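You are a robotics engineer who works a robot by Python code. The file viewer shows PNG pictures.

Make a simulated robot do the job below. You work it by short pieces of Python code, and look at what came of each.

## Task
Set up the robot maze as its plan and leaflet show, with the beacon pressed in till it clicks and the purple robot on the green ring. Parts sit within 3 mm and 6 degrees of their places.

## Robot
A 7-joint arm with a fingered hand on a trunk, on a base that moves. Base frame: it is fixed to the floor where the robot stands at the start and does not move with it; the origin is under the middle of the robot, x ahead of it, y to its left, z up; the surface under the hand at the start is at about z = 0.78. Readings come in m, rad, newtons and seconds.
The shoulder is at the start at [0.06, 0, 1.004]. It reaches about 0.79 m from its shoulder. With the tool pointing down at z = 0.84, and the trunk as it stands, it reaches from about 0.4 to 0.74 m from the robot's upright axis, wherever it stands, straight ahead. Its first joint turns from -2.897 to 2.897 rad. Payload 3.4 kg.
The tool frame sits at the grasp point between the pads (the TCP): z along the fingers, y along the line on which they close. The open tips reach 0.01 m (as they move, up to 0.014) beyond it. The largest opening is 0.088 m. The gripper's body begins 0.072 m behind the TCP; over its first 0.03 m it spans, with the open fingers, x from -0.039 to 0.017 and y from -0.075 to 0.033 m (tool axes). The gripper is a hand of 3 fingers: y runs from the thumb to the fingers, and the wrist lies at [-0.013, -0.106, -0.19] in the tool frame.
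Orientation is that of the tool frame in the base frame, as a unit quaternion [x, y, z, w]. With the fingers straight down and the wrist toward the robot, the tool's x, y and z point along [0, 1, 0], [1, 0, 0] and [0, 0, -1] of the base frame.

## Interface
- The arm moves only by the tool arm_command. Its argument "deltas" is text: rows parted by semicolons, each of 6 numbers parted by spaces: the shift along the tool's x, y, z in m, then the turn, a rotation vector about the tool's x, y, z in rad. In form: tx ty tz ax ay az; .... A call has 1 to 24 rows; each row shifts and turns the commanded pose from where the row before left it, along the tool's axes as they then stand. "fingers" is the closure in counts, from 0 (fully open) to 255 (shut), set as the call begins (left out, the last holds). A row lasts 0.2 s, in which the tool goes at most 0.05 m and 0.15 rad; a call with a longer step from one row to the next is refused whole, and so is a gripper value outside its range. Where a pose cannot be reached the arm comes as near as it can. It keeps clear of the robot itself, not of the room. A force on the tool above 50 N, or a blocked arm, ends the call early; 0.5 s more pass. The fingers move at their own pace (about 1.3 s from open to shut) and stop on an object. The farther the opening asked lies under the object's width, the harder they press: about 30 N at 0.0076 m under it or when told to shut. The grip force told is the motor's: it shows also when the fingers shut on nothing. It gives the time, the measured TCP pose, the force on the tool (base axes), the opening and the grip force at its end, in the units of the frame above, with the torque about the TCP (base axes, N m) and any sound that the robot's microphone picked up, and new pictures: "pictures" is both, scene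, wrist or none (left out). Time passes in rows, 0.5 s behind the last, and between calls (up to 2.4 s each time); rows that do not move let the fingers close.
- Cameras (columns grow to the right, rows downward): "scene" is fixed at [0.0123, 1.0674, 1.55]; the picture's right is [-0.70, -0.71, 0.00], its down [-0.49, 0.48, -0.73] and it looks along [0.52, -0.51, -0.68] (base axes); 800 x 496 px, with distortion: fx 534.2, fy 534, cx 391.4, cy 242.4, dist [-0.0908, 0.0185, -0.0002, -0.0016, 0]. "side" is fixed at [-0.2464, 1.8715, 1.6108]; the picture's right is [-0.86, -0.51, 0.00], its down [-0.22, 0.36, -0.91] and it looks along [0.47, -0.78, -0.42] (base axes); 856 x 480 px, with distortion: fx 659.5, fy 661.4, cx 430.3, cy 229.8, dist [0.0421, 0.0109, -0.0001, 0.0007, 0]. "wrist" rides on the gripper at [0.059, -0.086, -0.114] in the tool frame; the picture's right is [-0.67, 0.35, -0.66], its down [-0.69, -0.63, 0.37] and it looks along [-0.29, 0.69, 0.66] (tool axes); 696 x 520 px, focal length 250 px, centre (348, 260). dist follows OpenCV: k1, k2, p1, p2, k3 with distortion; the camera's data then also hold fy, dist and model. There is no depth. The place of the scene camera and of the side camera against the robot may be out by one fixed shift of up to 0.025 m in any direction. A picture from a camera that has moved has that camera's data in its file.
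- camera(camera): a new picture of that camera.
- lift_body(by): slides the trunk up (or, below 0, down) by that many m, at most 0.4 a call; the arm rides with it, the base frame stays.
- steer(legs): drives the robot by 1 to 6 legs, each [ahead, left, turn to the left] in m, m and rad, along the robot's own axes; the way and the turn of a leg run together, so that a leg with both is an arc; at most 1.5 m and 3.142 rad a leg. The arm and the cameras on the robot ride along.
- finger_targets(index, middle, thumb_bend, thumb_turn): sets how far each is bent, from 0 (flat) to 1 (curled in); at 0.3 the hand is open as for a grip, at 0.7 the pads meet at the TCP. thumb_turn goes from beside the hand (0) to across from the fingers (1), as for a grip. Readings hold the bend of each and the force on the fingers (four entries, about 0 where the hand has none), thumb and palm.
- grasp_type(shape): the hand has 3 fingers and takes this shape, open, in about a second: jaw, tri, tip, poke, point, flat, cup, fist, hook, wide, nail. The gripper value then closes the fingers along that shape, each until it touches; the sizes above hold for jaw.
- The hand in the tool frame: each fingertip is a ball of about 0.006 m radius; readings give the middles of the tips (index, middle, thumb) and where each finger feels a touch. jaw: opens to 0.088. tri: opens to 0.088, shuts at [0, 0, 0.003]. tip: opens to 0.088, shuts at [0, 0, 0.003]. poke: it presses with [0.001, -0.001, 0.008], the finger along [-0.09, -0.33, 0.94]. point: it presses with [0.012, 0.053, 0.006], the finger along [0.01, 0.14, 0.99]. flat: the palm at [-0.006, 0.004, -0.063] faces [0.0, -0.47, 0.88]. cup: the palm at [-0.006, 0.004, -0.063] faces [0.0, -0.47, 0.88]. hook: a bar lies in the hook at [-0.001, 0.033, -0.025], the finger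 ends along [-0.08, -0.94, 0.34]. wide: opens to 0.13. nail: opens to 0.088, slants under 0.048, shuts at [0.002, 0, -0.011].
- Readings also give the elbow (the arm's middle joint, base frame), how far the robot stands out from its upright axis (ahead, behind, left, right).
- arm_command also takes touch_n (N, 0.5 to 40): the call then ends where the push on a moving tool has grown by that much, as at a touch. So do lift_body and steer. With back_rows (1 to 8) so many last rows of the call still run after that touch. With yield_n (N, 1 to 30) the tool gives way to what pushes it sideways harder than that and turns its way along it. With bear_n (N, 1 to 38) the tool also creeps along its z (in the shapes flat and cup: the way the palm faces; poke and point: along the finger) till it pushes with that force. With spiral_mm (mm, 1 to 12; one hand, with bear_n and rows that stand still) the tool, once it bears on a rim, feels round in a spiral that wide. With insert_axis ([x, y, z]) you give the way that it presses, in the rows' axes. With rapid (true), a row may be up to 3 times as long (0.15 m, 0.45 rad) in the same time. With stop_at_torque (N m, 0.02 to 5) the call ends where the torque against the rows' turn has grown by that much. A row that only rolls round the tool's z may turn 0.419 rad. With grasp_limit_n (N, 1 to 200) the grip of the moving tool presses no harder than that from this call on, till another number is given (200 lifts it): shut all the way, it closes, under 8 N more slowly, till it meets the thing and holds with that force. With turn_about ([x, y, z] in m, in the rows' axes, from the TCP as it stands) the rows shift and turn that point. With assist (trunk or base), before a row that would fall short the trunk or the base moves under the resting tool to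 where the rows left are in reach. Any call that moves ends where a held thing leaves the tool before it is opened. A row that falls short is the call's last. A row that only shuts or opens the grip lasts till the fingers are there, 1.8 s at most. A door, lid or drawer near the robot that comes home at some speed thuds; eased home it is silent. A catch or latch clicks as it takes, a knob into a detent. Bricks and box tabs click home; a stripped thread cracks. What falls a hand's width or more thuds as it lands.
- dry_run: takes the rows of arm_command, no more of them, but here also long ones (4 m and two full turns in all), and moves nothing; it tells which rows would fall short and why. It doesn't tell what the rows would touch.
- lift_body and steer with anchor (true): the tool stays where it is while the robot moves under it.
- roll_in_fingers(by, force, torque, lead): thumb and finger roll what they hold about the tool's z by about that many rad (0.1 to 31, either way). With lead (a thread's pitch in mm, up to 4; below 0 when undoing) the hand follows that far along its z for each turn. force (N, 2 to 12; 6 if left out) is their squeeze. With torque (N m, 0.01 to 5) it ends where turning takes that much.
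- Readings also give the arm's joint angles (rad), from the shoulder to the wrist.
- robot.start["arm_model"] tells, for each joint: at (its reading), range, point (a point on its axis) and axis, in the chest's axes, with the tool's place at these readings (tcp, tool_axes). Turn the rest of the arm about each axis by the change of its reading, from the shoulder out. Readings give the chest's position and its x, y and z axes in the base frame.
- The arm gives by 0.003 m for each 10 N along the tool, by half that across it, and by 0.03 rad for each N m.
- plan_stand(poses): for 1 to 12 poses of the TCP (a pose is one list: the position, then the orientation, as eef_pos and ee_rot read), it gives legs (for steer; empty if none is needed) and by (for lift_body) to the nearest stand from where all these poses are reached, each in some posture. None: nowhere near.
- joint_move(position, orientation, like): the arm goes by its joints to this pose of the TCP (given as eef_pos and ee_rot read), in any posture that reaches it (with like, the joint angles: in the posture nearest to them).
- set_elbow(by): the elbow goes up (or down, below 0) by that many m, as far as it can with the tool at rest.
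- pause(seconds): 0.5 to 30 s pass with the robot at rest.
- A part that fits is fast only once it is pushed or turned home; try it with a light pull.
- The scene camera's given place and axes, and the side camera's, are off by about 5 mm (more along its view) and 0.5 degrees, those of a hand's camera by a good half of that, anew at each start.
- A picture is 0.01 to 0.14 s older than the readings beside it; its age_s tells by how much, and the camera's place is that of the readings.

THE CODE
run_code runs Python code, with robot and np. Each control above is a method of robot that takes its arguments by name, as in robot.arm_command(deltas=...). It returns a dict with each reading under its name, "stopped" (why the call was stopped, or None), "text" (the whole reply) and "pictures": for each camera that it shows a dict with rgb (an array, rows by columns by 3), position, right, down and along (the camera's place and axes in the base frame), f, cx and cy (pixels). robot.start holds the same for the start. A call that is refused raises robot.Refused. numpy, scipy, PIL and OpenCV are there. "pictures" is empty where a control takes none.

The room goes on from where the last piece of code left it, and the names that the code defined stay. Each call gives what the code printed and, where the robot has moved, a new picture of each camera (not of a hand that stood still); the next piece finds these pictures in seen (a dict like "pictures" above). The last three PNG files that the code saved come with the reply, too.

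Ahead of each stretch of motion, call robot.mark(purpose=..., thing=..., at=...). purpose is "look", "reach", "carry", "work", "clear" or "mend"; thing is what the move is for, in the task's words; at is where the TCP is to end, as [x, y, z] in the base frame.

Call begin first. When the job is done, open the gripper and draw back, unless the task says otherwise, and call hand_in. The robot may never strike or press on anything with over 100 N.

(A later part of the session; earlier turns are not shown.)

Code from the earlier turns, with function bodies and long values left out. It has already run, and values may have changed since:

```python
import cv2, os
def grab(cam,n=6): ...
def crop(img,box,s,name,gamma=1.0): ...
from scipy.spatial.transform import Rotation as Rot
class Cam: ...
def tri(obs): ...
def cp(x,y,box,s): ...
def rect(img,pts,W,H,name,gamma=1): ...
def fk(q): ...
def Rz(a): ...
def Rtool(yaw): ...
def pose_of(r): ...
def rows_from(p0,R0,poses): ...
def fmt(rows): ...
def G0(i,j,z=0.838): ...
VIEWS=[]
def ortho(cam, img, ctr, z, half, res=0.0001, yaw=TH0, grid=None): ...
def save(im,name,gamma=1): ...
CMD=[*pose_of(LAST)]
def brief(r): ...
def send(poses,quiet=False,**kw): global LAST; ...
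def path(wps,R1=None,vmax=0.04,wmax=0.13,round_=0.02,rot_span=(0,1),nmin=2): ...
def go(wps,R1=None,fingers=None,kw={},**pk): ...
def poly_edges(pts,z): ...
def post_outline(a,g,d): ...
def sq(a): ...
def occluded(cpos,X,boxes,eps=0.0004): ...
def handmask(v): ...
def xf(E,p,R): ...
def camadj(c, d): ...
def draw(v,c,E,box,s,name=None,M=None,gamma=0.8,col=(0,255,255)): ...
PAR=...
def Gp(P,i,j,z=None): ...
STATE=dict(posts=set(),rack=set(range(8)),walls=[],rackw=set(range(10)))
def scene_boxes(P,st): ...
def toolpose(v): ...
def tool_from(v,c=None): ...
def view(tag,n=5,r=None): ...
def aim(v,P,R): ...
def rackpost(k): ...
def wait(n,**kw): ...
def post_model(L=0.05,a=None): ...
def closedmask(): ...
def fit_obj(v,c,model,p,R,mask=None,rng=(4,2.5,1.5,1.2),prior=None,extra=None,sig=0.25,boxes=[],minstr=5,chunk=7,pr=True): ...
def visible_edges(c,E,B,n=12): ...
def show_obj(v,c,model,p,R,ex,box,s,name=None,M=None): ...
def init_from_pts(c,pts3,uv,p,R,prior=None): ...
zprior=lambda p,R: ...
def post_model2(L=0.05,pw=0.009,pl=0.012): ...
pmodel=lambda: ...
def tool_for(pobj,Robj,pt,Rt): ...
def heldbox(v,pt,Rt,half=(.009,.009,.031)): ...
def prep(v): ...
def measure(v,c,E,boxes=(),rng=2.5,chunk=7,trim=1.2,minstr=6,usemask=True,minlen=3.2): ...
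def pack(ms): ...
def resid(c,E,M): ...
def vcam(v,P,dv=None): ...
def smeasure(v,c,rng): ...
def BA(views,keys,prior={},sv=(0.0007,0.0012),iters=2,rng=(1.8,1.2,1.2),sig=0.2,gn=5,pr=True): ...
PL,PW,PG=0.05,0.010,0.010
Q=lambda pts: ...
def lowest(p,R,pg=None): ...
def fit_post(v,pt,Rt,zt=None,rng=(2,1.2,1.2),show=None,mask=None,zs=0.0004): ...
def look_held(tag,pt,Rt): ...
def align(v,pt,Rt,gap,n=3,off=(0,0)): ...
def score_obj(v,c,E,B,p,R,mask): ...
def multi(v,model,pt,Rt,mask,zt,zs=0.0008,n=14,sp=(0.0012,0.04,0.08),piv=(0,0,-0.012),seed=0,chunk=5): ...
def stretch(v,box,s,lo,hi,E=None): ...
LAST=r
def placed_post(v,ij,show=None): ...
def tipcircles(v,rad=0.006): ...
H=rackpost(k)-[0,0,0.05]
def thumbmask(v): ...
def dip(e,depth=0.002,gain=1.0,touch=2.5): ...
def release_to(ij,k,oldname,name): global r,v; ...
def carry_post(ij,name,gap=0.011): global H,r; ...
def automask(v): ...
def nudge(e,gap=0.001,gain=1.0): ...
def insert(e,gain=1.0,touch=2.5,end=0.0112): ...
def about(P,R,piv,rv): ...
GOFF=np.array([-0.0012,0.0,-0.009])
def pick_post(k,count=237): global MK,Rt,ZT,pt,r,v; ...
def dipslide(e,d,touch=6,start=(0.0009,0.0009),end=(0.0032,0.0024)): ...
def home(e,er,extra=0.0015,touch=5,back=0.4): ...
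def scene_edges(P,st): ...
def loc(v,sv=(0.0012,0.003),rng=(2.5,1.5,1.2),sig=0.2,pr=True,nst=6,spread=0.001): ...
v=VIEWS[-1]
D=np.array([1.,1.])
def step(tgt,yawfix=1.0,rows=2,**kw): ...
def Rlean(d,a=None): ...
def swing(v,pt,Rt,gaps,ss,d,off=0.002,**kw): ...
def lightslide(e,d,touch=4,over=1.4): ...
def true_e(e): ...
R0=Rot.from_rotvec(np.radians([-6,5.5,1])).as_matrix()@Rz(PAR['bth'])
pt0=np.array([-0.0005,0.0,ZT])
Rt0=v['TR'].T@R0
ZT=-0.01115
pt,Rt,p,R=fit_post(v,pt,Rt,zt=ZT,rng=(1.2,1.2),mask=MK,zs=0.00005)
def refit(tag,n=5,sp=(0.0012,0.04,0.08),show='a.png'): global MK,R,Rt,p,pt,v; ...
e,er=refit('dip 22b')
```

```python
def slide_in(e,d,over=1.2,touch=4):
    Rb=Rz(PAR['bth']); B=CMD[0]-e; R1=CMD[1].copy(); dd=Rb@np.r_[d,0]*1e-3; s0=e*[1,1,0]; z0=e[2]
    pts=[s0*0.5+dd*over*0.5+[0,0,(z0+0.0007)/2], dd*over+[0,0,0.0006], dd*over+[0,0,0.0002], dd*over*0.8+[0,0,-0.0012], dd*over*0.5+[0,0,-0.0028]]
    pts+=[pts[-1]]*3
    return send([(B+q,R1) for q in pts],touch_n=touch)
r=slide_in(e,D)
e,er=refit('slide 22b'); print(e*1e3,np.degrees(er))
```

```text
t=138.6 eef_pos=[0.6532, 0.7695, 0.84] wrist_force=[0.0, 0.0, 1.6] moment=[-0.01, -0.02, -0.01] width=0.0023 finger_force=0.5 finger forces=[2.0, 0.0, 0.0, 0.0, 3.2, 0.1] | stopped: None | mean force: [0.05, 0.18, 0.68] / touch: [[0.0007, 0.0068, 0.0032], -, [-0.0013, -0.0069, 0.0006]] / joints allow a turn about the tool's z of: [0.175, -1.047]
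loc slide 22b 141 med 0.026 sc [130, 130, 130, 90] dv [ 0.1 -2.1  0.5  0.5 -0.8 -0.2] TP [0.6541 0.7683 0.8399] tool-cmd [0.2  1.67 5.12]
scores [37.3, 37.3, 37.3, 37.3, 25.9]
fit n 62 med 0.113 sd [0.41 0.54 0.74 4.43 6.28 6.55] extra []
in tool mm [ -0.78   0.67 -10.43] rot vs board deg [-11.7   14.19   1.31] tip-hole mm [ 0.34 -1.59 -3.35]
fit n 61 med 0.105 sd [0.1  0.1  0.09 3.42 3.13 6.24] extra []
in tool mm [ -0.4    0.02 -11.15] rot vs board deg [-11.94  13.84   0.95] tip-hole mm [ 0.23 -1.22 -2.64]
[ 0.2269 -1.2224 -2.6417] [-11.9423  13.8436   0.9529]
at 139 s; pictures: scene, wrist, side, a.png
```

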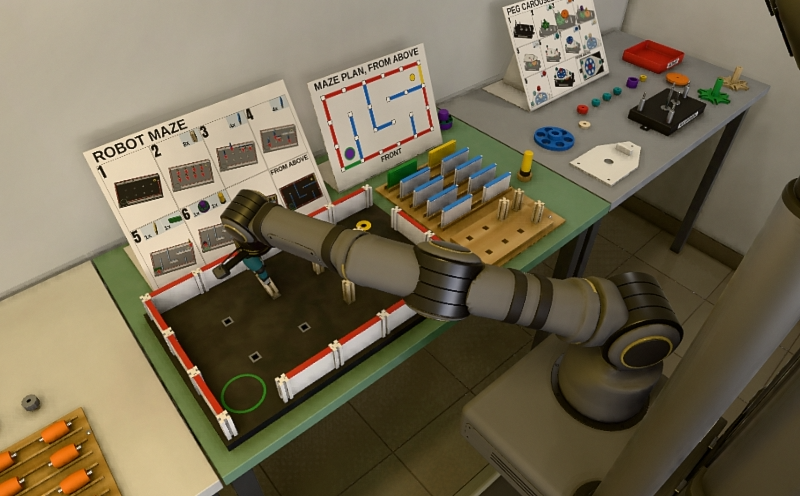

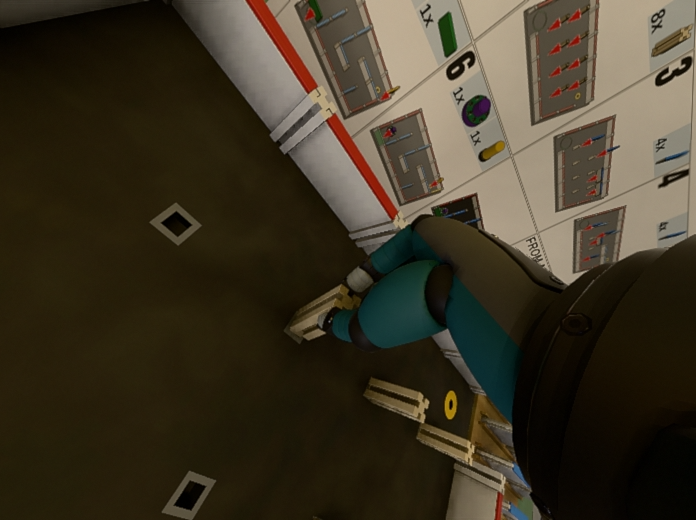

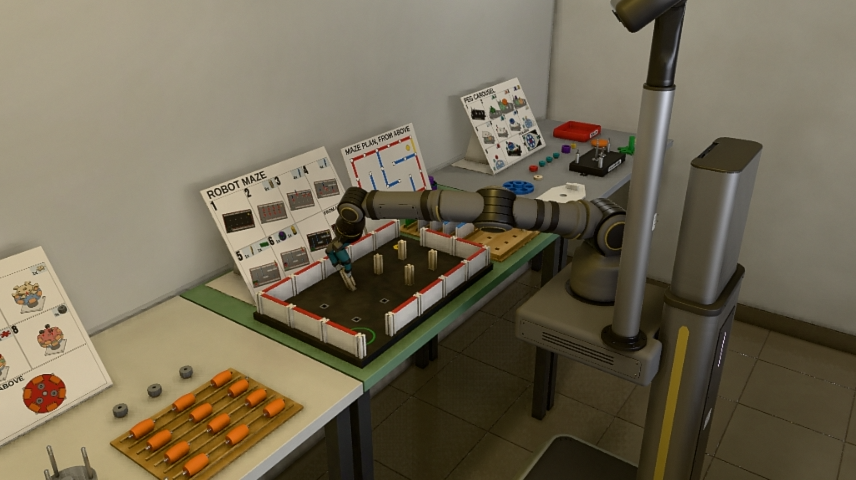

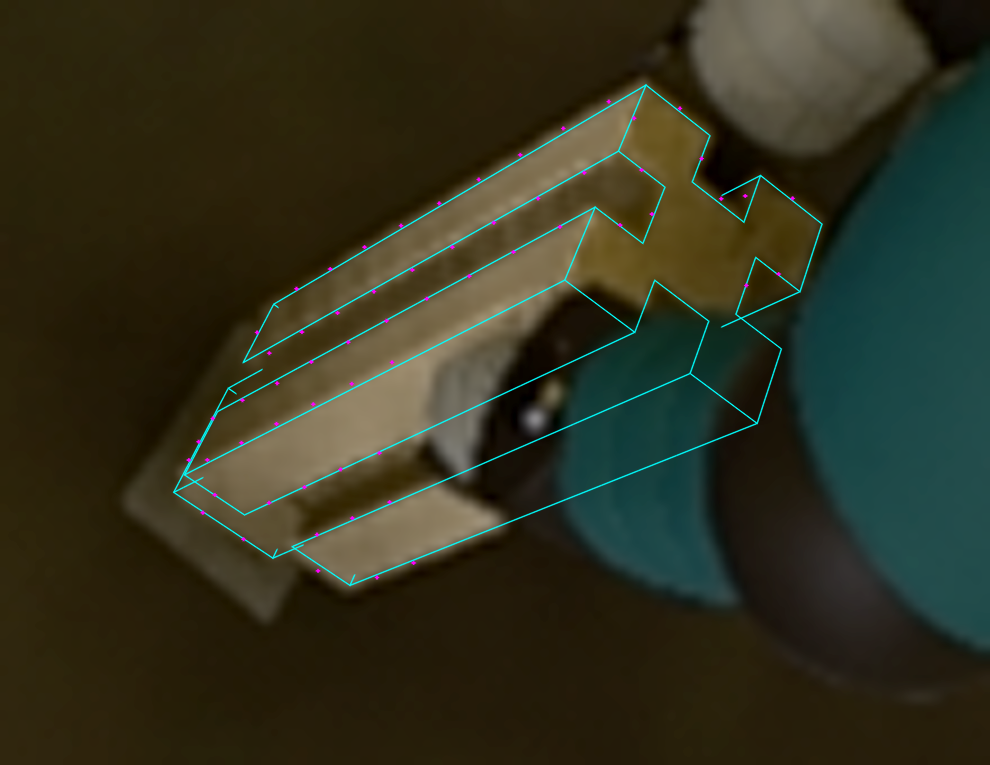

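```python
r=home(e,er,back=0.25)
v=view('x'); VIEWS.pop()
tp,tr=toolpose(v); Rt=tr.T@Rz(PAR['bth']); pt=tr.T@(H+[0,0,PL]-tp); print(pt)
e,er=refit('home 22',n=12); print(e*1e3,np.degrees(er))
```

```text
t=140.4 eef_pos=[0.6418, 0.758, 0.8339] wrist_force=[0.4, 0.8, 2.6] moment=[0.02, -0.02, 0.01] width=0.0023 finger_force=0.4 finger forces=[3.3, 0.0, 0.0, 0.0, 3.8, 0.0] | stopped: None | mean force: [0.66, 0.69, 1.89] / touch: [[-0.0014, 0.0083, 0.0059], -, [-0.0002, -0.0065, 0.0003]] / joints allow a turn about the tool's z of: [0.873, -1.571]
[ 0.0001  0.0003 -0.0122]
loc home 22 125 med 0.040 sc [110, 110, 110, 110] dv [ 0.2 -0.7  0.4  0.9  0.7  1.4] TP [0.6423 0.7585 0.8344] tool-cmd [-0.15  1.97  5.69]
scores [37.9, 37.9, 37.9, 37.9, 37.9, 37.9]
fit n 56 med 0.044 sd [0.57 0.47 0.77 4.95 6.37 7.13] extra []
in tool mm [ -2.02   0.63 -10.08] rot vs board deg [1.14 0.44 0.72] tip-hole mm [  0.39  -0.87 -11.98]
fit n 56 med 0.077 sd [0.12 0.11 0.08 3.15 3.15 6.78] extra []
in tool mm [ -1.47  -0.31 -11.14] rot vs board deg [ 0.79 -0.01  0.5 ] tip-hole mm [  0.07  -0.56 -10.89]
[  0.0651  -0.5591 -10.8883] [ 0.7931 -0.0122  0.5033]
at 140 s; pictures: scene, wrist, side, a.png
```

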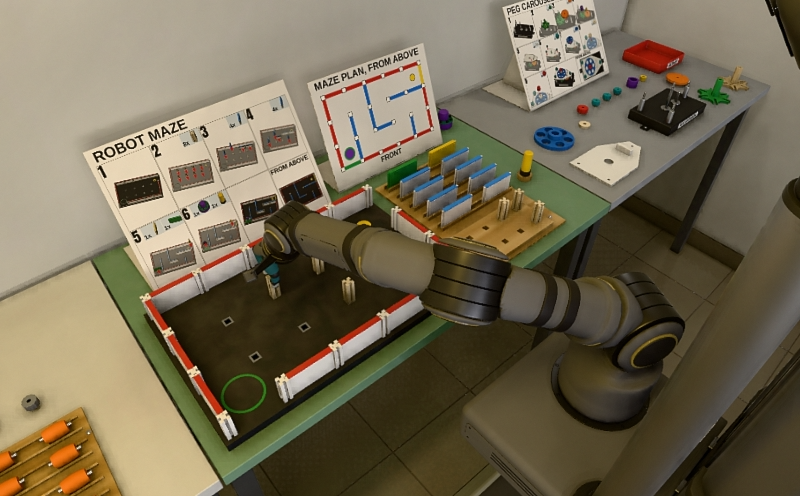

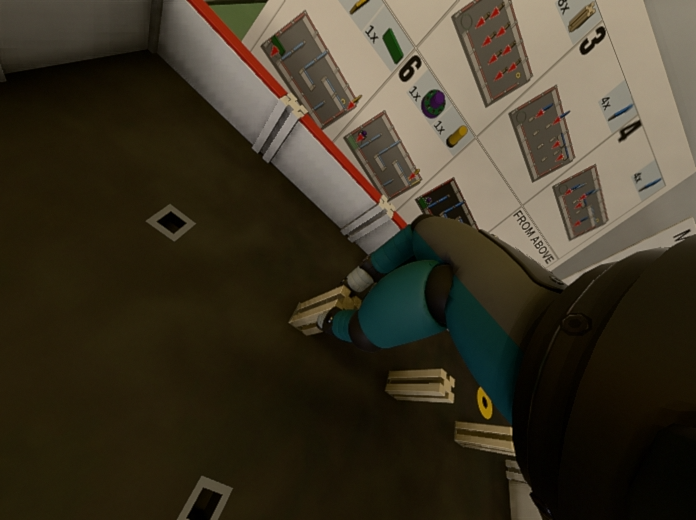

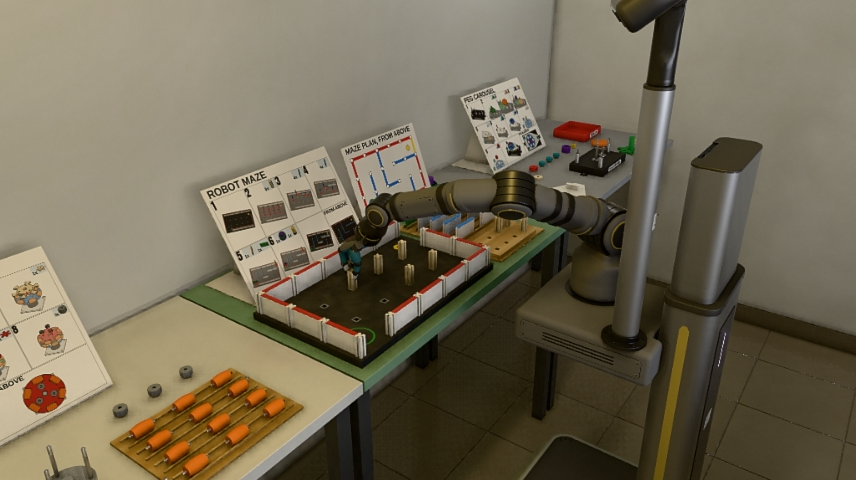

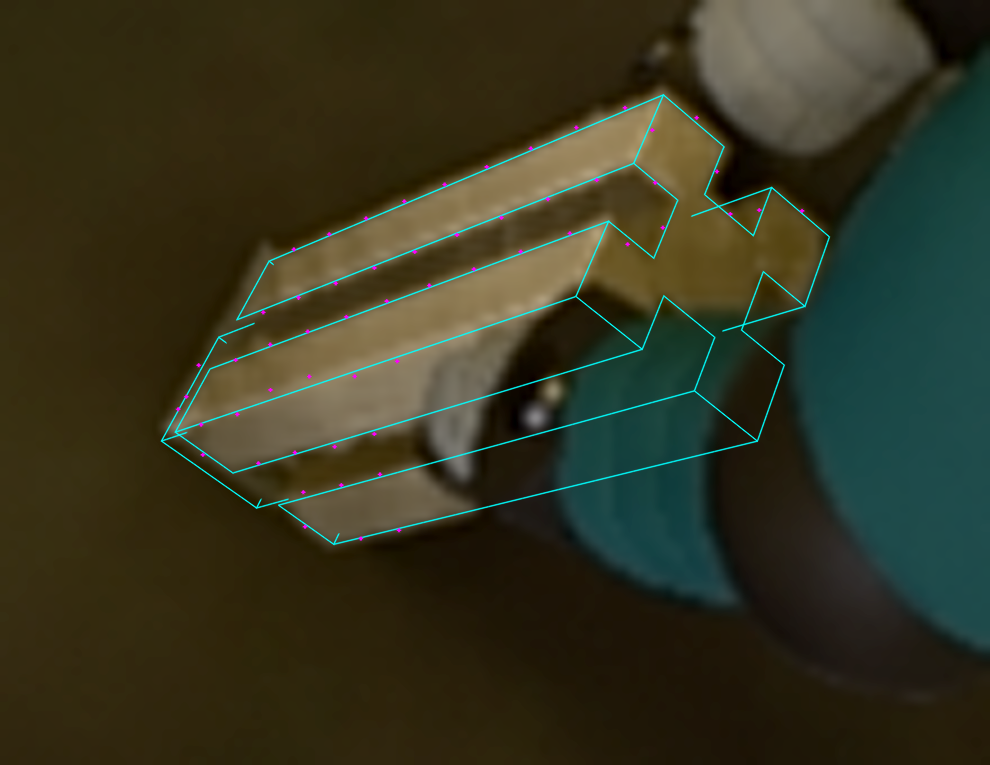

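```python
release_to((2,2),2,'fifth post','sixth post')
pick_post(2,count=246)
print(ZT, pt)
```

```text
t=146.3 eef_pos=[0.4779, 0.2795, 0.8619] wrist_force=[0.7, -0.3, 0.0] moment=[0.02, 0.03, -0.01] width=0.0301 finger_force=0.1 finger forces=[0.0, 0.0, 0.0, 0.0, 0.0, 0.1] | stopped: None | joints allow a turn about the tool's z of: [3.142, -2.269]
loc above r2 159 med 0.156 sc [80, 80, 80, 80] dv [ 0.3  0.6  0.4  2.6 -6.1  1.1] TP [0.4781 0.2786 0.8616] tool-cmd [0.31 1.94 2.42]
t=147.6 eef_pos=[0.4755, 0.2787, 0.8376] wrist_force=[0.7, 0.0, -0.4] moment=[-0.01, -0.03, -0.01] width=0.0301 finger_force=0.1 finger forces=[0.1, 0.1, 0.0, 0.0, 0.0, 0.1] | stopped: None | joints allow a turn about the tool's z of: [0.698, -2.443]
loc at r2 97 med 0.172 sc [48, 48, 48, 44] dv [ 0.7  0.7 -0.   4.8 -2.4 -1. ] TP [0.4767 0.2775 0.8372] tool-cmd [0.22 2.84 2.43]
post in tool [-2.0793  0.1859 -8.9929]
t=150.1 eef_pos=[0.4777, 0.2752, 0.8369] wrist_force=[0.7, -2.0, -1.4] moment=[0.02, -0.02, -0.07] width=0.0074 finger_force=14.8 finger forces=[24.5, 0.0, 0.0, 0.0, 14.4, 0.1] | stopped: None | mean force: [1.45, -0.65, 0.16] / touch: [[0.0059, 0.0056, 0.0037], -, [0.0016, -0.0057, 0.001]] / joints allow a turn about the tool's z of: [0.698, -2.443]
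[[0.0075, 0.0054, 0.0029], [-0.0067, -0.0023, -0.0496], [0.0023, -0.0087, 0.0016]]
loc grip r2 70 med 0.098 sc [43, 43, 43, 43] dv [-0.4  0.7  1.1  0.9 -2.   2.7] TP [0.4771 0.2742 0.8368] tool-cmd [0.53 0.17 2.03]
scores [14.3, 12.4, 11.0, 11.0, 11.0, 10.5]
in hand [-0.86  0.77 -9.18] [ 0.95  5.31 -2.61]
-0.009492914722353564 [-0.0009  0.0008 -0.0092]
at 150 s; pictures: scene, wrist, side, a.png
```

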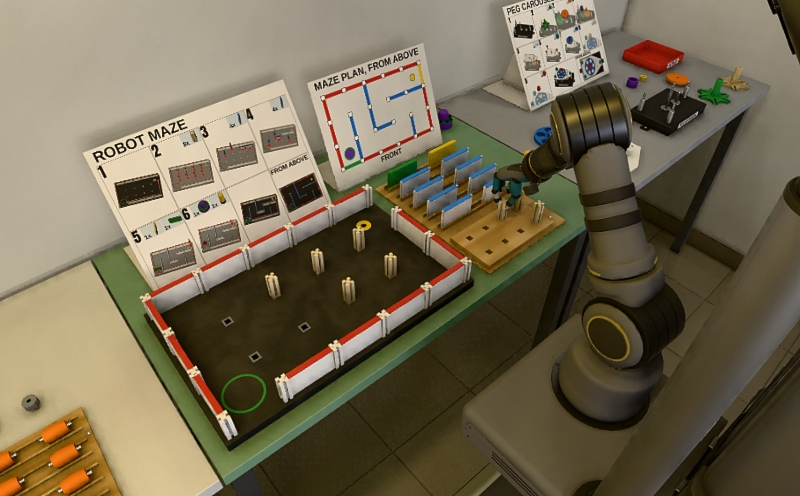

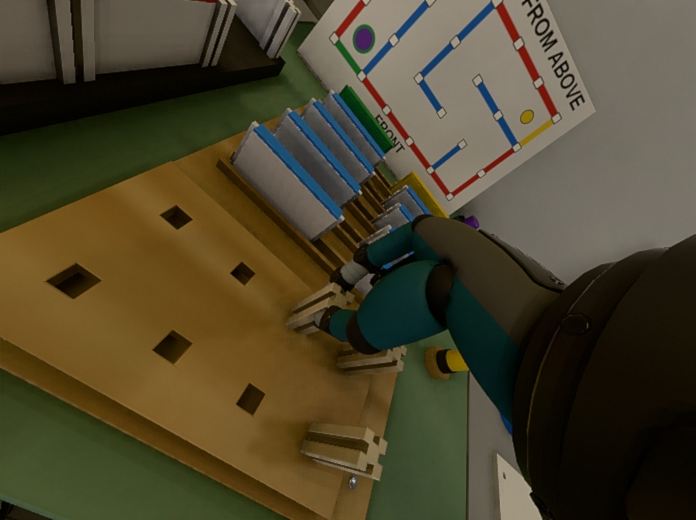

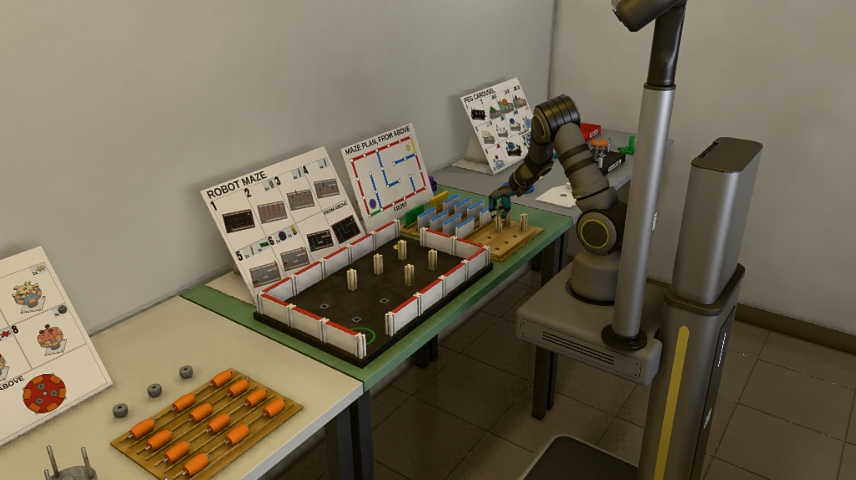

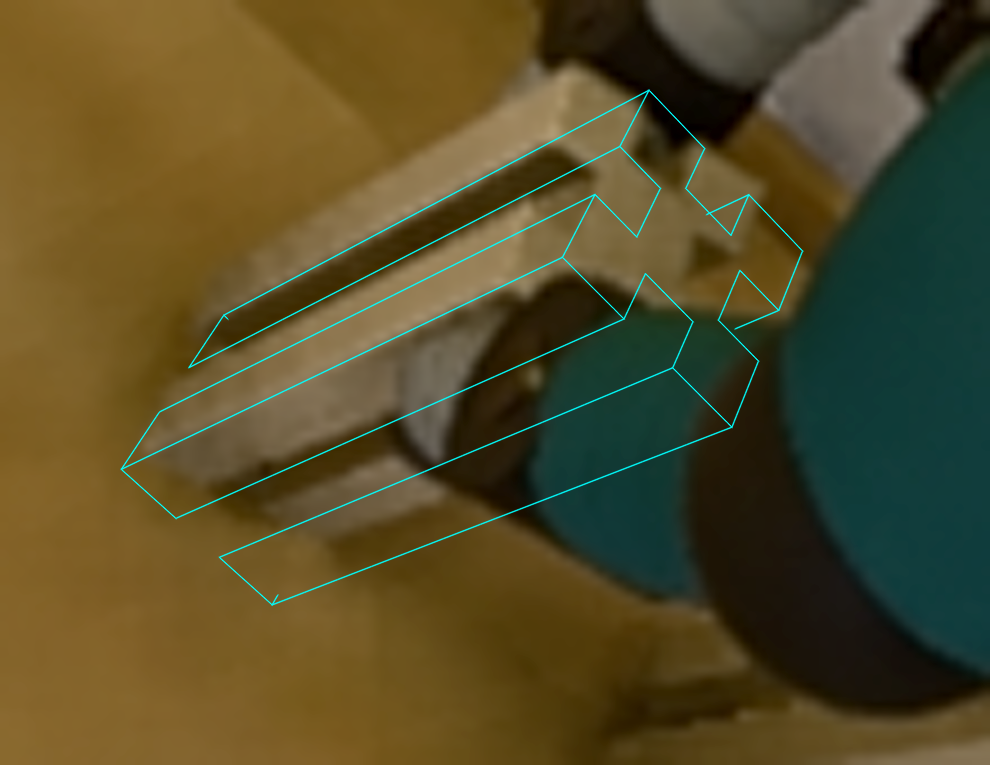

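```python
va,vb,vc=VIEWS[-3:]
print([x['tag'] for x in (va,vb,vc)])
def ov(v,name,box=(0,0,696,520),s=2):
    c=vcam(v,PAR); E,_=scene_edges(PAR,v['st']); E=visible_edges(c,E,scene_boxes(PAR,v['st'])); draw(v,c,E,box,s,name)
ov(va,'a.png',(0,0,500,520),2); ov(vb,'b.png',(0,0,500,520),2); crop(vc['img'],(275,255,385,350),10,'c.png',0.7)
```

```text
['above r2', 'at r2', 'grip r2']
at 150 s; pictures: a.png, b.png, c.png
```

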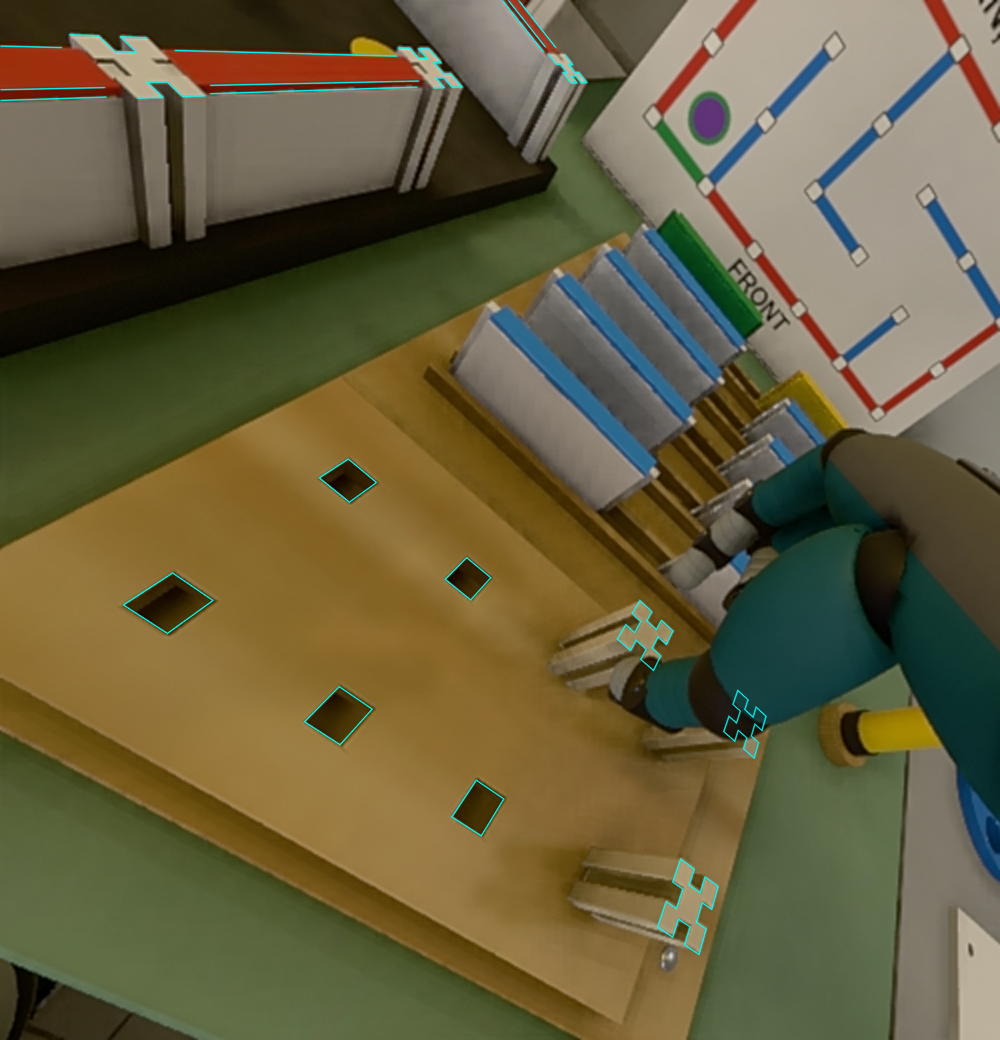

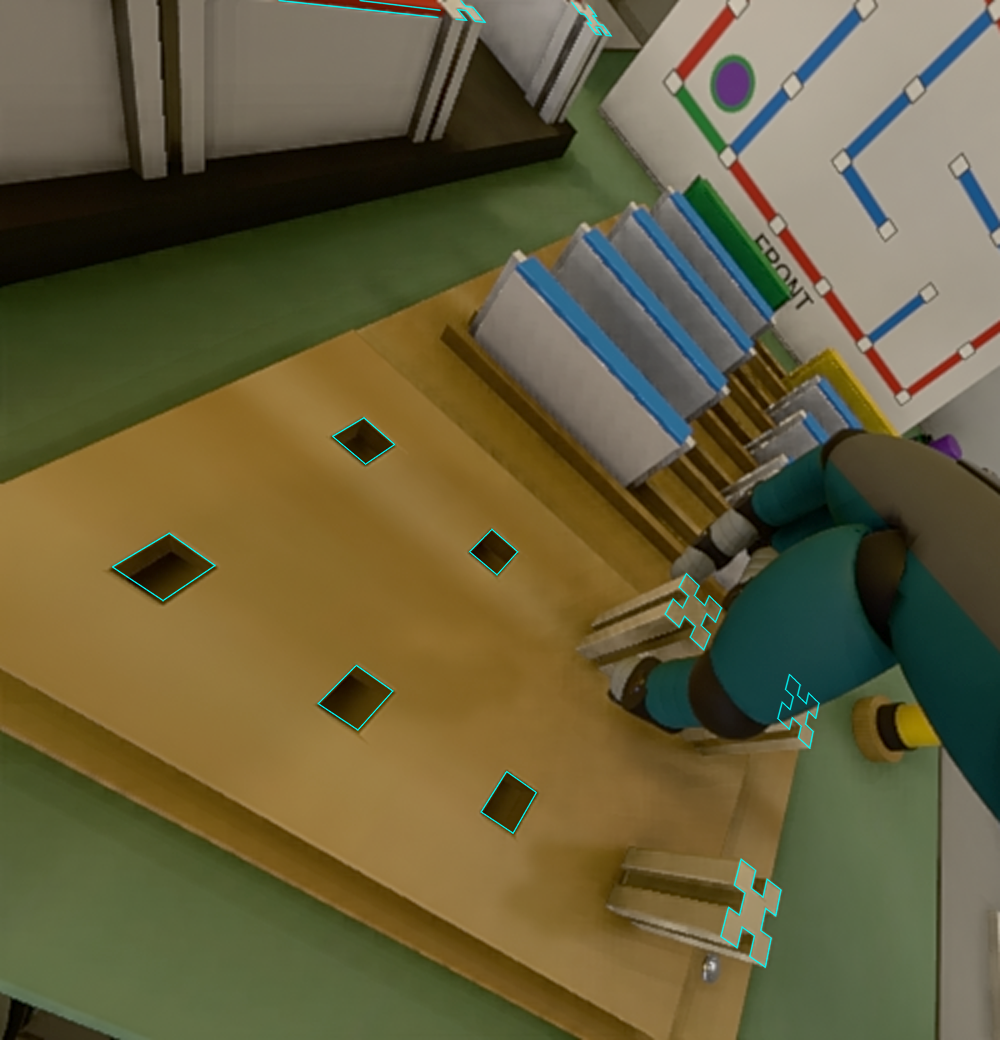

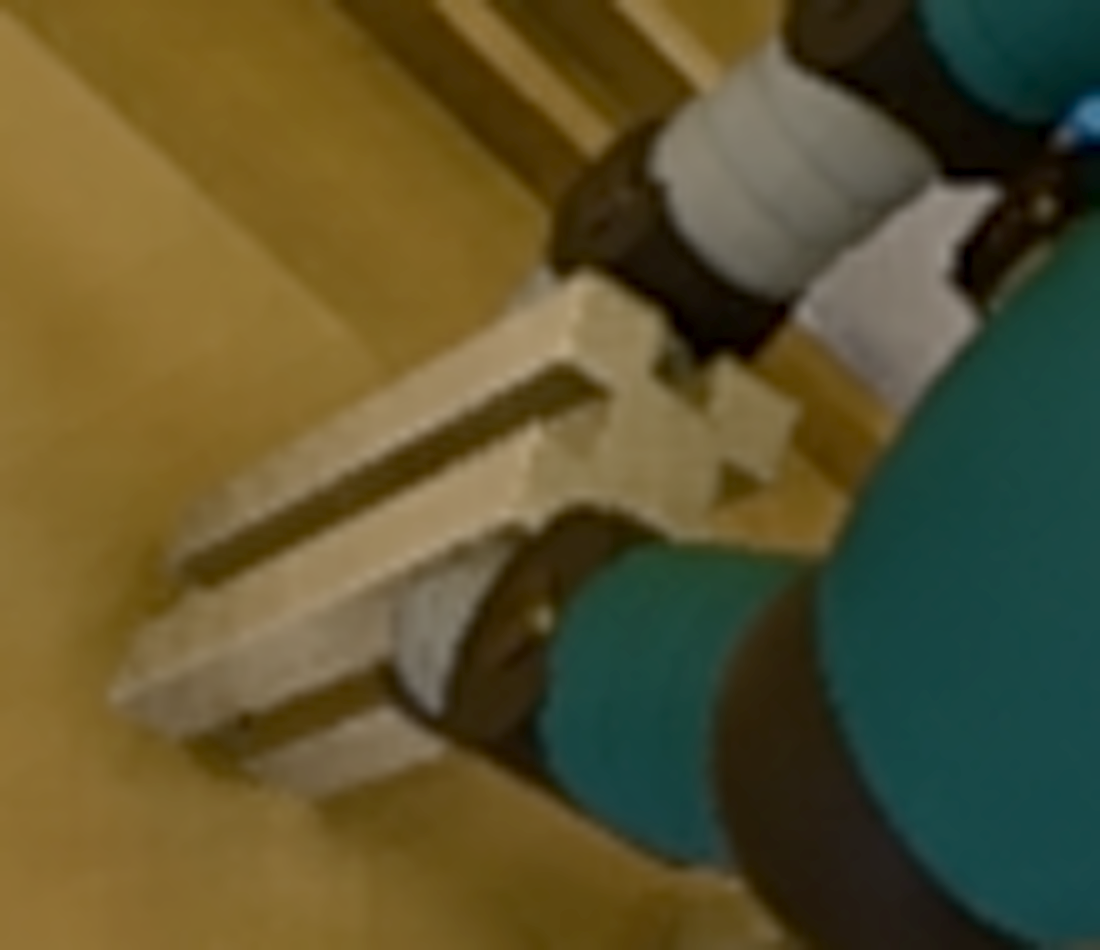

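```python
v=vc
pt0=v['TR'].T@(rackpost(2)-v['TP']); Rt0=v['TR'].T@Rz(PAR['bth']); print(pt0)
m=np.zeros((520,696),np.uint8); cv2.fillPoly(m,[np.array([(314,316),(326,307),(336,305),(345,309),(358,309),(360,280),(420,260),(420,360),(330,340),(316,326)],np.int32)],1)
pt,Rt=multi(v,lambda:post_model(),pt0,Rt0,m,pt0[2],n=30,sp=(0.0015,0.04,0.12))
print('in hand',np.round(pt*1e3,2),np.round(np.degrees(Rot.from_matrix(v['TR']@Rt@Rz(PAR['bth']).T).as_rotvec()),2))
show_obj(v,vcam(v,PAR),lambda:post_model(),v['TP']+v['TR']@pt,v['TR']@Rt,[],(270,265,380,350),9,'a.png')
print([np.round(Rt.T@(np.array(f)-pt)*1e3,1) for f in LAST['fingertips']]); print(LAST['joint angles'], LAST['bend'])
print(np.degrees(Rot.from_matrix(v['TR']@Rtool(PAR['bth']).T).as_rotvec()),np.degrees(Rot.from_matrix(vb['TR']@Rtool(PAR['bth']).T).as_rotvec()), GOFF, vb['r']['fingertips'])
```

```text
[ 0.0013 -0.0005 -0.0094]
scores [43.8, 43.8, 43.8, 43.8, 43.8, 43.8]
in hand [ 3.26 -0.94 -9.58] [-2.97 -0.66 11.48]
[array([  7. ,   3.5, -12.4]), array([ -3.1, -11.5,  39.5]), array([ -7.9,   1.2, -11.1])]
[0.079, 0.538, -0.707, 1.946, 1.41, 0.702, -1.752] [0.7, 1.0, 0.67, 1.0]
[ 0.0331 -0.2452 -0.1289] [ 0.0441 -0.2116  0.3208] [-0.0012  0.     -0.009 ] [[-0.0005, 0.0211, 0.0031], [-0.0069, -0.0028, -0.0403], [-0.0004, -0.0226, 0.0029]]
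at 150 s; pictures: a.png
```

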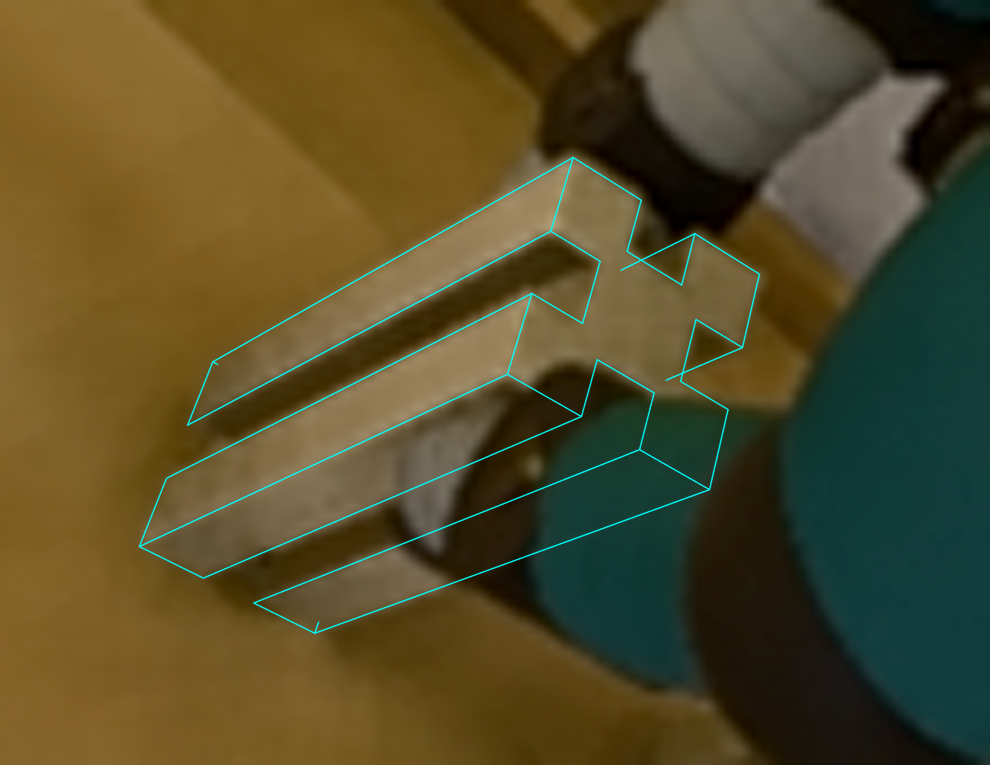

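```python
robot.mark(purpose='mend',thing='sixth post',at=(rackpost(2)-Rtool(PAR['bth'])@GOFF).tolist())
d=v['TR']@((pt0-GOFF)*[1,1,0]); print(d)
P1=CMD[0].copy()
r=send([(P1,CMD[1]),(P1+d*0.8,CMD[1]),(P1+d*0.8,CMD[1]),(P1+d*0.8,CMD[1])],fingers=195)
STATE['rack'].discard(2)
v=view('reopen r2'); v['TP'],v['TR']=toolpose(v); v['held']=heldbox(v,pt,Rt,(.011,.011,.031)); loc(v)
pt0=v['TR'].T@(rackpost(2)-v['TP']); print(pt0, r['fingertips'])
MK=automask(v)
pt,Rt=multi(v,lambda:post_model(),pt0,v['TR'].T@Rz(PAR['bth']+0.1),MK,pt0[2],n=20,sp=(0.001,0.03,0.12))
print('in hand',np.round(pt*1e3,2),np.round(np.degrees(Rot.from_matrix(v['TR']@Rt@Rz(PAR['bth']).T).as_rotvec()),2))
show_obj(v,vcam(v,PAR),lambda:post_model(),v['TP']+v['TR']@pt,v['TR']@Rt,[],(270,265,380,350),9,'a.png')
```

```text
[-0.0003  0.0025  0.    ]
t=151.9 eef_pos=[0.4776, 0.2788, 0.8392] wrist_force=[0.6, 0.0, 0.1] moment=[0.03, 0.0, -0.02] width=0.021 finger_force=0.0 finger forces=[0.1, 0.1, 0.0, 0.0, 0.0, 0.0] | stopped: None | mean force: [-0.16, 0.0, 0.2] / joints allow a turn about the tool's z of: [0.698, -2.443]
loc reopen r2 91 med 0.159 sc [48, 48, 44, 37] dv [ 0.8 -0.  -0.3  3.7 -4.2  0.8] TP [0.477  0.2783 0.8375] tool-cmd [0.58 2.32 2.7 ]
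[-0.0028 -0.     -0.0087] [[-0.0002, 0.0175, 0.0033], [-0.0062, -0.0033, -0.0398], [0.0004, -0.017, 0.0027]]
scores [43.2, 43.2, 43.2, 43.2, 43.2, 43.2]
in hand [-4.37 -0.41 -7.82] [-0.3  -0.77 -0.12]
at 152 s; pictures: scene, wrist, side, a.png
```

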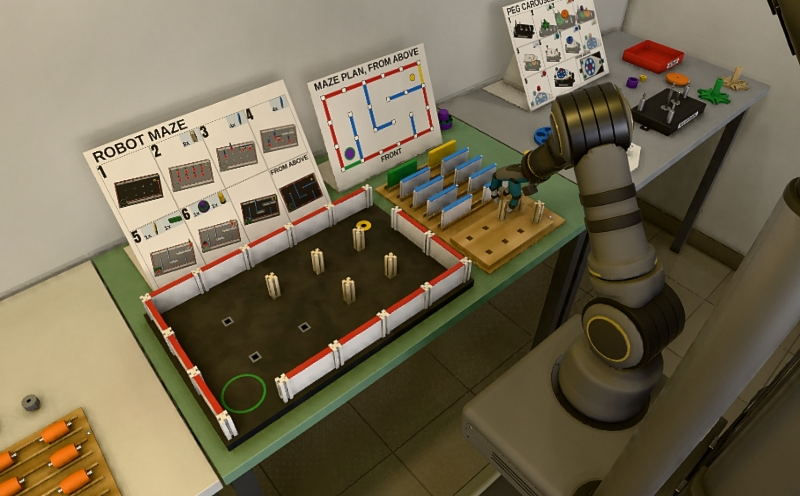

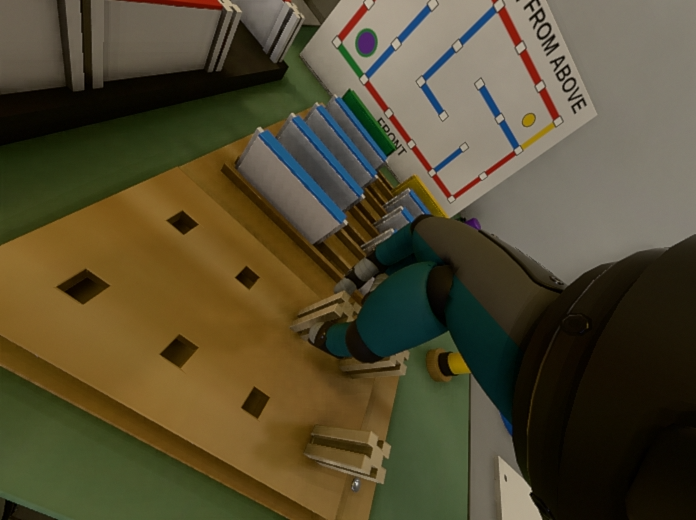

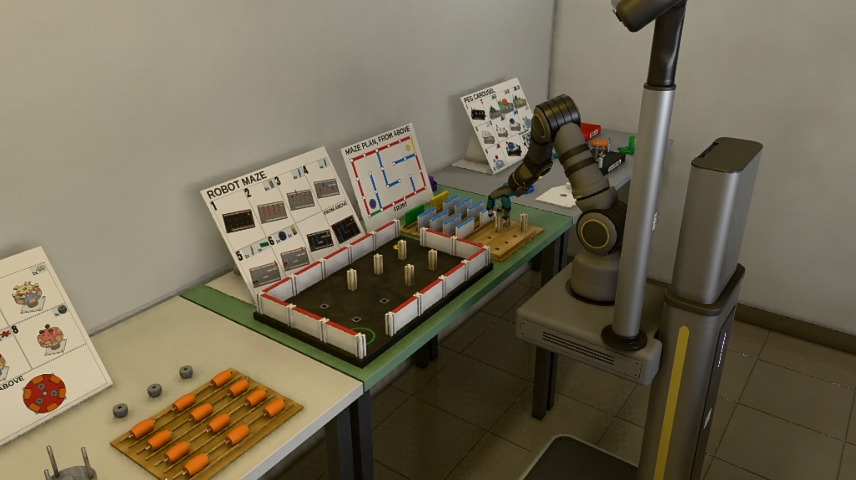

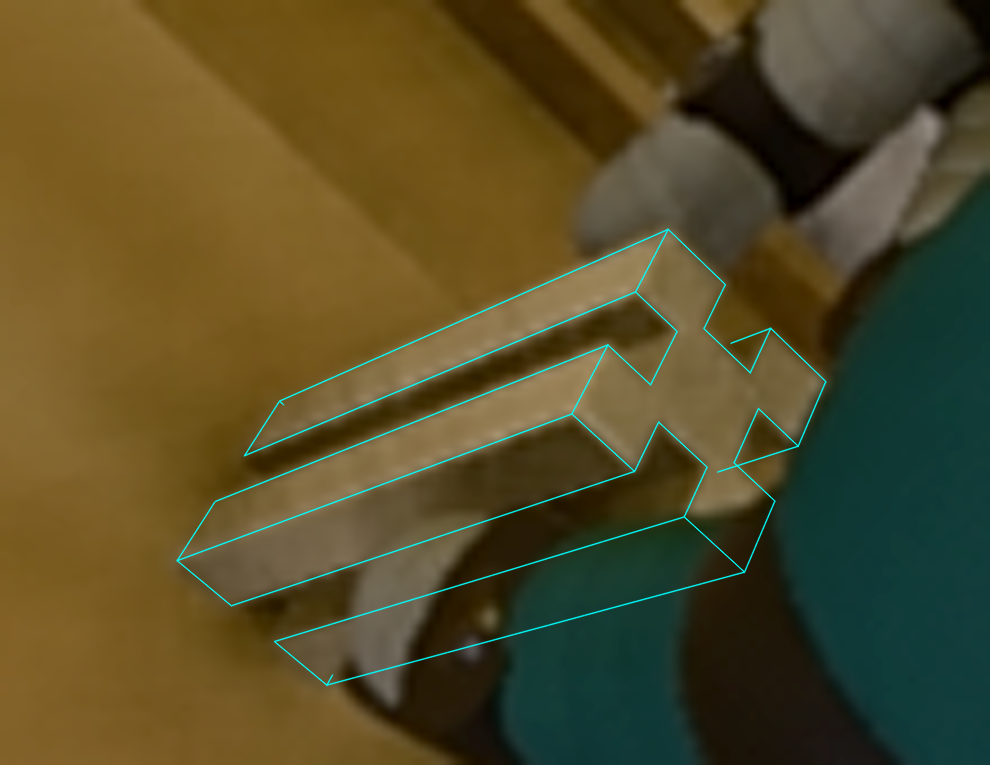

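```python
robot.mark(purpose='reach',thing='sixth post',at=(rackpost(2)-Rtool(PAR['bth'])@GOFF).tolist())
d=v['TR']@np.array([-0.0021,-0.0005,0])
P1=CMD[0].copy()
r=send([(P1+d,CMD[1])]*5,fingers=237); print(r['fingertips'])
ZT=-0.0092; pt,Rt=GOFF.copy(),v['TR'].T@Rz(PAR['bth'])
v=look_held('grip r2b',pt,Rt); MK=automask(v); print('map',v['TR'].T@(rackpost(2)-v['TP']))
pt,Rt=multi(v,lambda:post_model(),pt,Rt,MK,ZT,n=14)
print('in hand',np.round(pt*1e3,2),np.round(np.degrees(Rot.from_matrix(v['TR']@Rt@Rz(PAR['bth']).T).as_rotvec()),2))
show_obj(v,vcam(v,PAR),lambda:post_model(),v['TP']+v['TR']@pt,v['TR']@Rt,[],(270,275,380,360),9,'a.png')
```

```text
t=153.6 eef_pos=[0.4771, 0.2773, 0.8382] wrist_force=[-0.4, 0.5, -0.7] moment=[0.0, 0.02, 0.02] width=0.0089 finger_force=13.0 finger forces=[22.8, 0.0, 0.1, 0.0, 21.4, 0.1] | stopped: None | mean force: [0.42, 0.45, 0.26] / touch: [[-0.0001, 0.0073, 0.004], -, [-0.0014, -0.0041, 0.0005]] / joints allow a turn about the tool's z of: [0.698, -2.443]
[[0.0012, 0.0077, 0.0027], [-0.0067, -0.0032, -0.0465], [-0.001, -0.0071, 0.0014]]
loc grip r2b 81 med 0.117 sc [44, 44, 44, 44] dv [ 0.4  0.1  0.9  3.  -2.1  0.2] TP [0.4766 0.2765 0.837 ] tool-cmd [0.87 2.58 2.26]
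map [-0.001   0.0002 -0.0092]
scores [46.6, 46.6, 46.6, 46.6, 46.6, 46.6]
in hand [-2.77  1.91 -9.  ] [0.39 1.71 2.37]
at 154 s; pictures: scene, wrist, side, a.png
```

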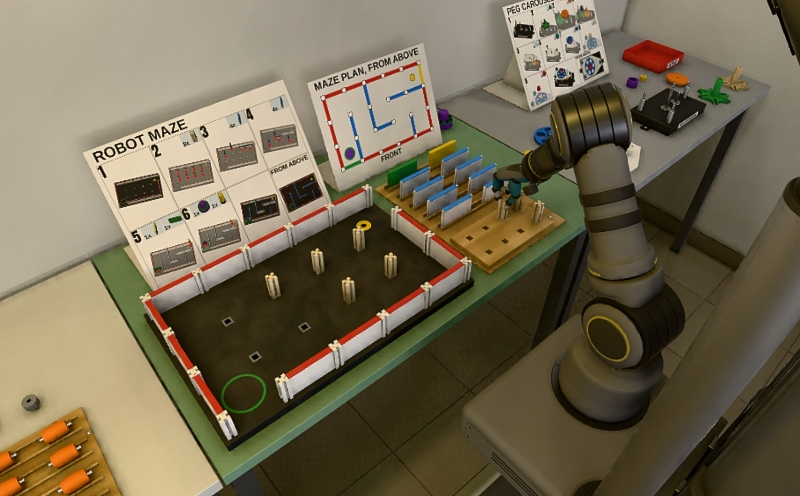

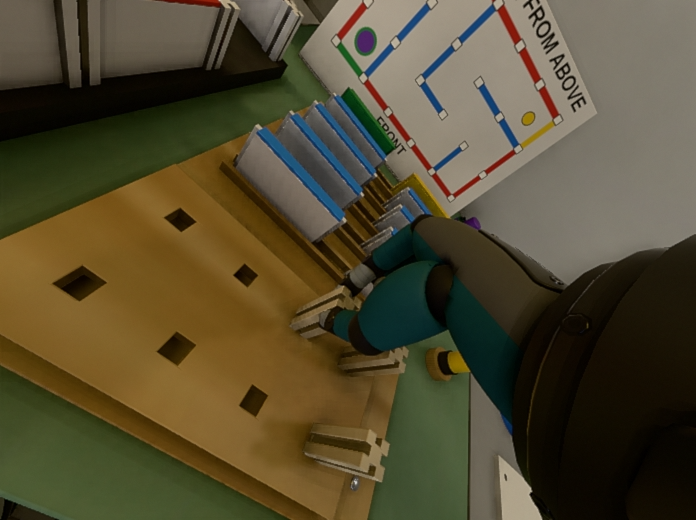

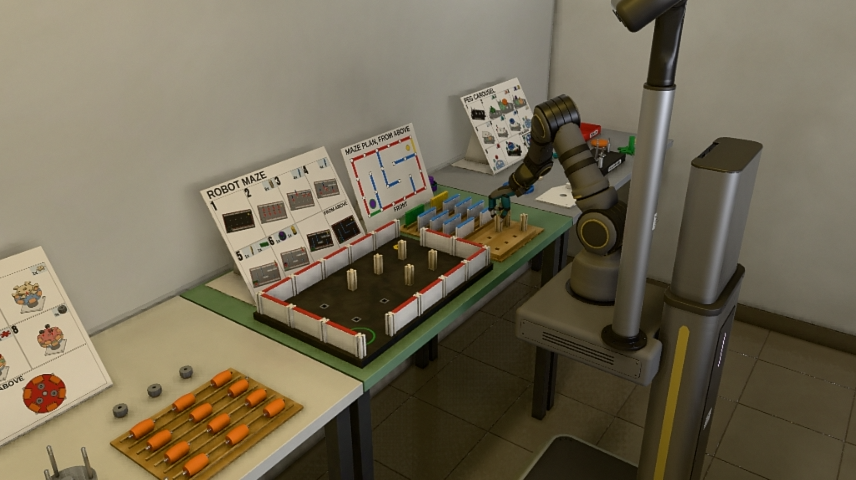

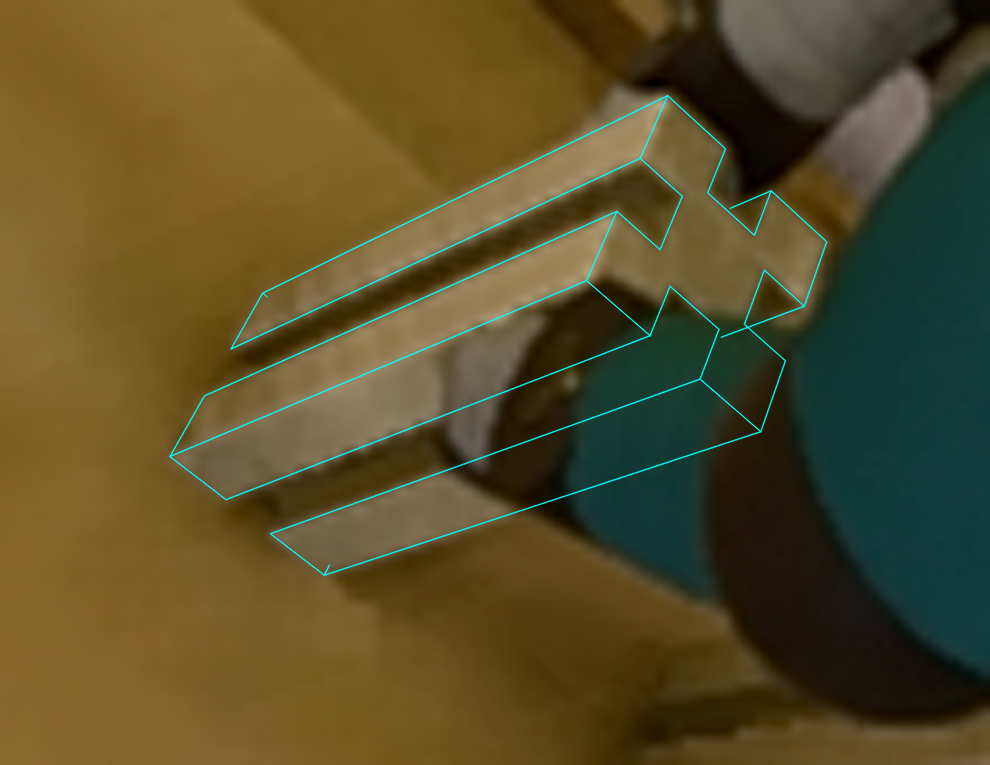

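```python
def carry_post2(ij,name,d,gap=0.012):
    global H,r,D
    H=Gp(PAR,*ij); D=np.array(d,float)
    robot.mark(purpose='carry',thing=name,at=[H[0],H[1],0.837])
    P1=CMD[0].copy(); R1=CMD[1].copy(); ax=(v['TR']@Rt)[:,2]; off=v['TP']-v['cmd'][0]
    Ro=Rlean(D); Rtn=Rtool(0).T   # nominal: post square to the tool
    tip=H-Rz(PAR['bth'])@np.r_[D,0]*0.0018+[0,0,gap]
    Pt,Rw=tool_for(tip+Ro@[0,0,PL+PG],Ro,np.array([-0.0012,0,ZT]),Rtn)
    Pc,Rc=aim(v,Pt,Rw)
    ps=[(P1,R1)]+[(P1+ax*dz,R1) for dz in (0.004,0.013)]
    CMD[0]=ps[-1][0]
    ps+=path([np.r_[CMD[0][:2],0.926],np.r_[Pc[:2],0.926],Pc],Rc,round_=0.022,rot_span=(0.15,0.8),vmax=0.044)[1:]
    CMD[0]=P1
    print(len(ps))
    r=send(ps[:24])
    if len(ps)>24: r=send(ps[24:])
    print(r['fingertips'],r['joint angles'])
carry_post2((1,2),'sixth post',(-1,-1))
e,er=refit('hover 12',n=24,sp=(0.002,0.06,0.14)); print(e*1e3,np.degrees(er))
```

```text
25
t=160.0 eef_pos=[0.6398, 0.8522, 0.8651] wrist_force=[0.5, -0.8, -0.6] moment=[0.01, 0.01, 0.01] width=0.0051 finger_force=2.6 finger forces=[7.7, 0.1, 0.1, 0.0, 5.6, 0.0] | stopped: None | touch: [[0.0007, 0.0064, 0.0029], -, [-0.0003, -0.0058, 0.0002]] / joints allow a turn about the tool's z of: [0.873, -1.92]
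t=160.9 eef_pos=[0.6392, 0.8516, 0.8607] wrist_force=[-0.1, -0.4, -0.5] moment=[0.03, -0.01, 0.01] width=0.0067 finger_force=1.7 finger forces=[6.4, 0.0, 0.0, 0.1, 4.8, 0.0] | stopped: None | touch: [[-0.0003, 0.007, 0.0038], -, [-0.0002, -0.0076, 0.001]] / joints allow a turn about the tool's z of: [0.873, -1.92]
[[0.0011, 0.008, 0.0034], [-0.0067, -0.0026, -0.042], [0.0001, -0.0081, 0.002]] [-1.272, 1.009, -0.918, 1.374, 0.642, 0.316, 0.473]
loc hover 12 151 med 0.052 sc [131, 131, 131, 131] dv [-0.7 -0.6  0.1  1.4  0.7 -1.7] TP [0.6396 0.8512 0.8608] tool-cmd [-1.4   1.75  5.49]
scores [43.1, 43.1, 43.1, 43.1, 42.9, 34.1]
fit n 65 med 0.093 sd [0.54 0.24 0.5  2.84 4.32 6.06] extra []
in tool mm [-0.53  1.   -7.98] rot vs board deg [ 4.96 -8.11 -3.06] tip-hole mm [-2.71 -3.85 13.01]
fit n 66 med 0.106 sd [0.11 0.08 0.07 2.29 2.47 5.42] extra []
in tool mm [ 0.08 -0.03 -9.18] rot vs board deg [ 4.74 -8.57 -3.5 ] tip-hole mm [-3.41 -3.63 14.15]
[-3.4133 -3.6298 14.1531] [ 4.7397 -8.5741 -3.4978]
at 161 s; pictures: scene, wrist, side, a.png
```

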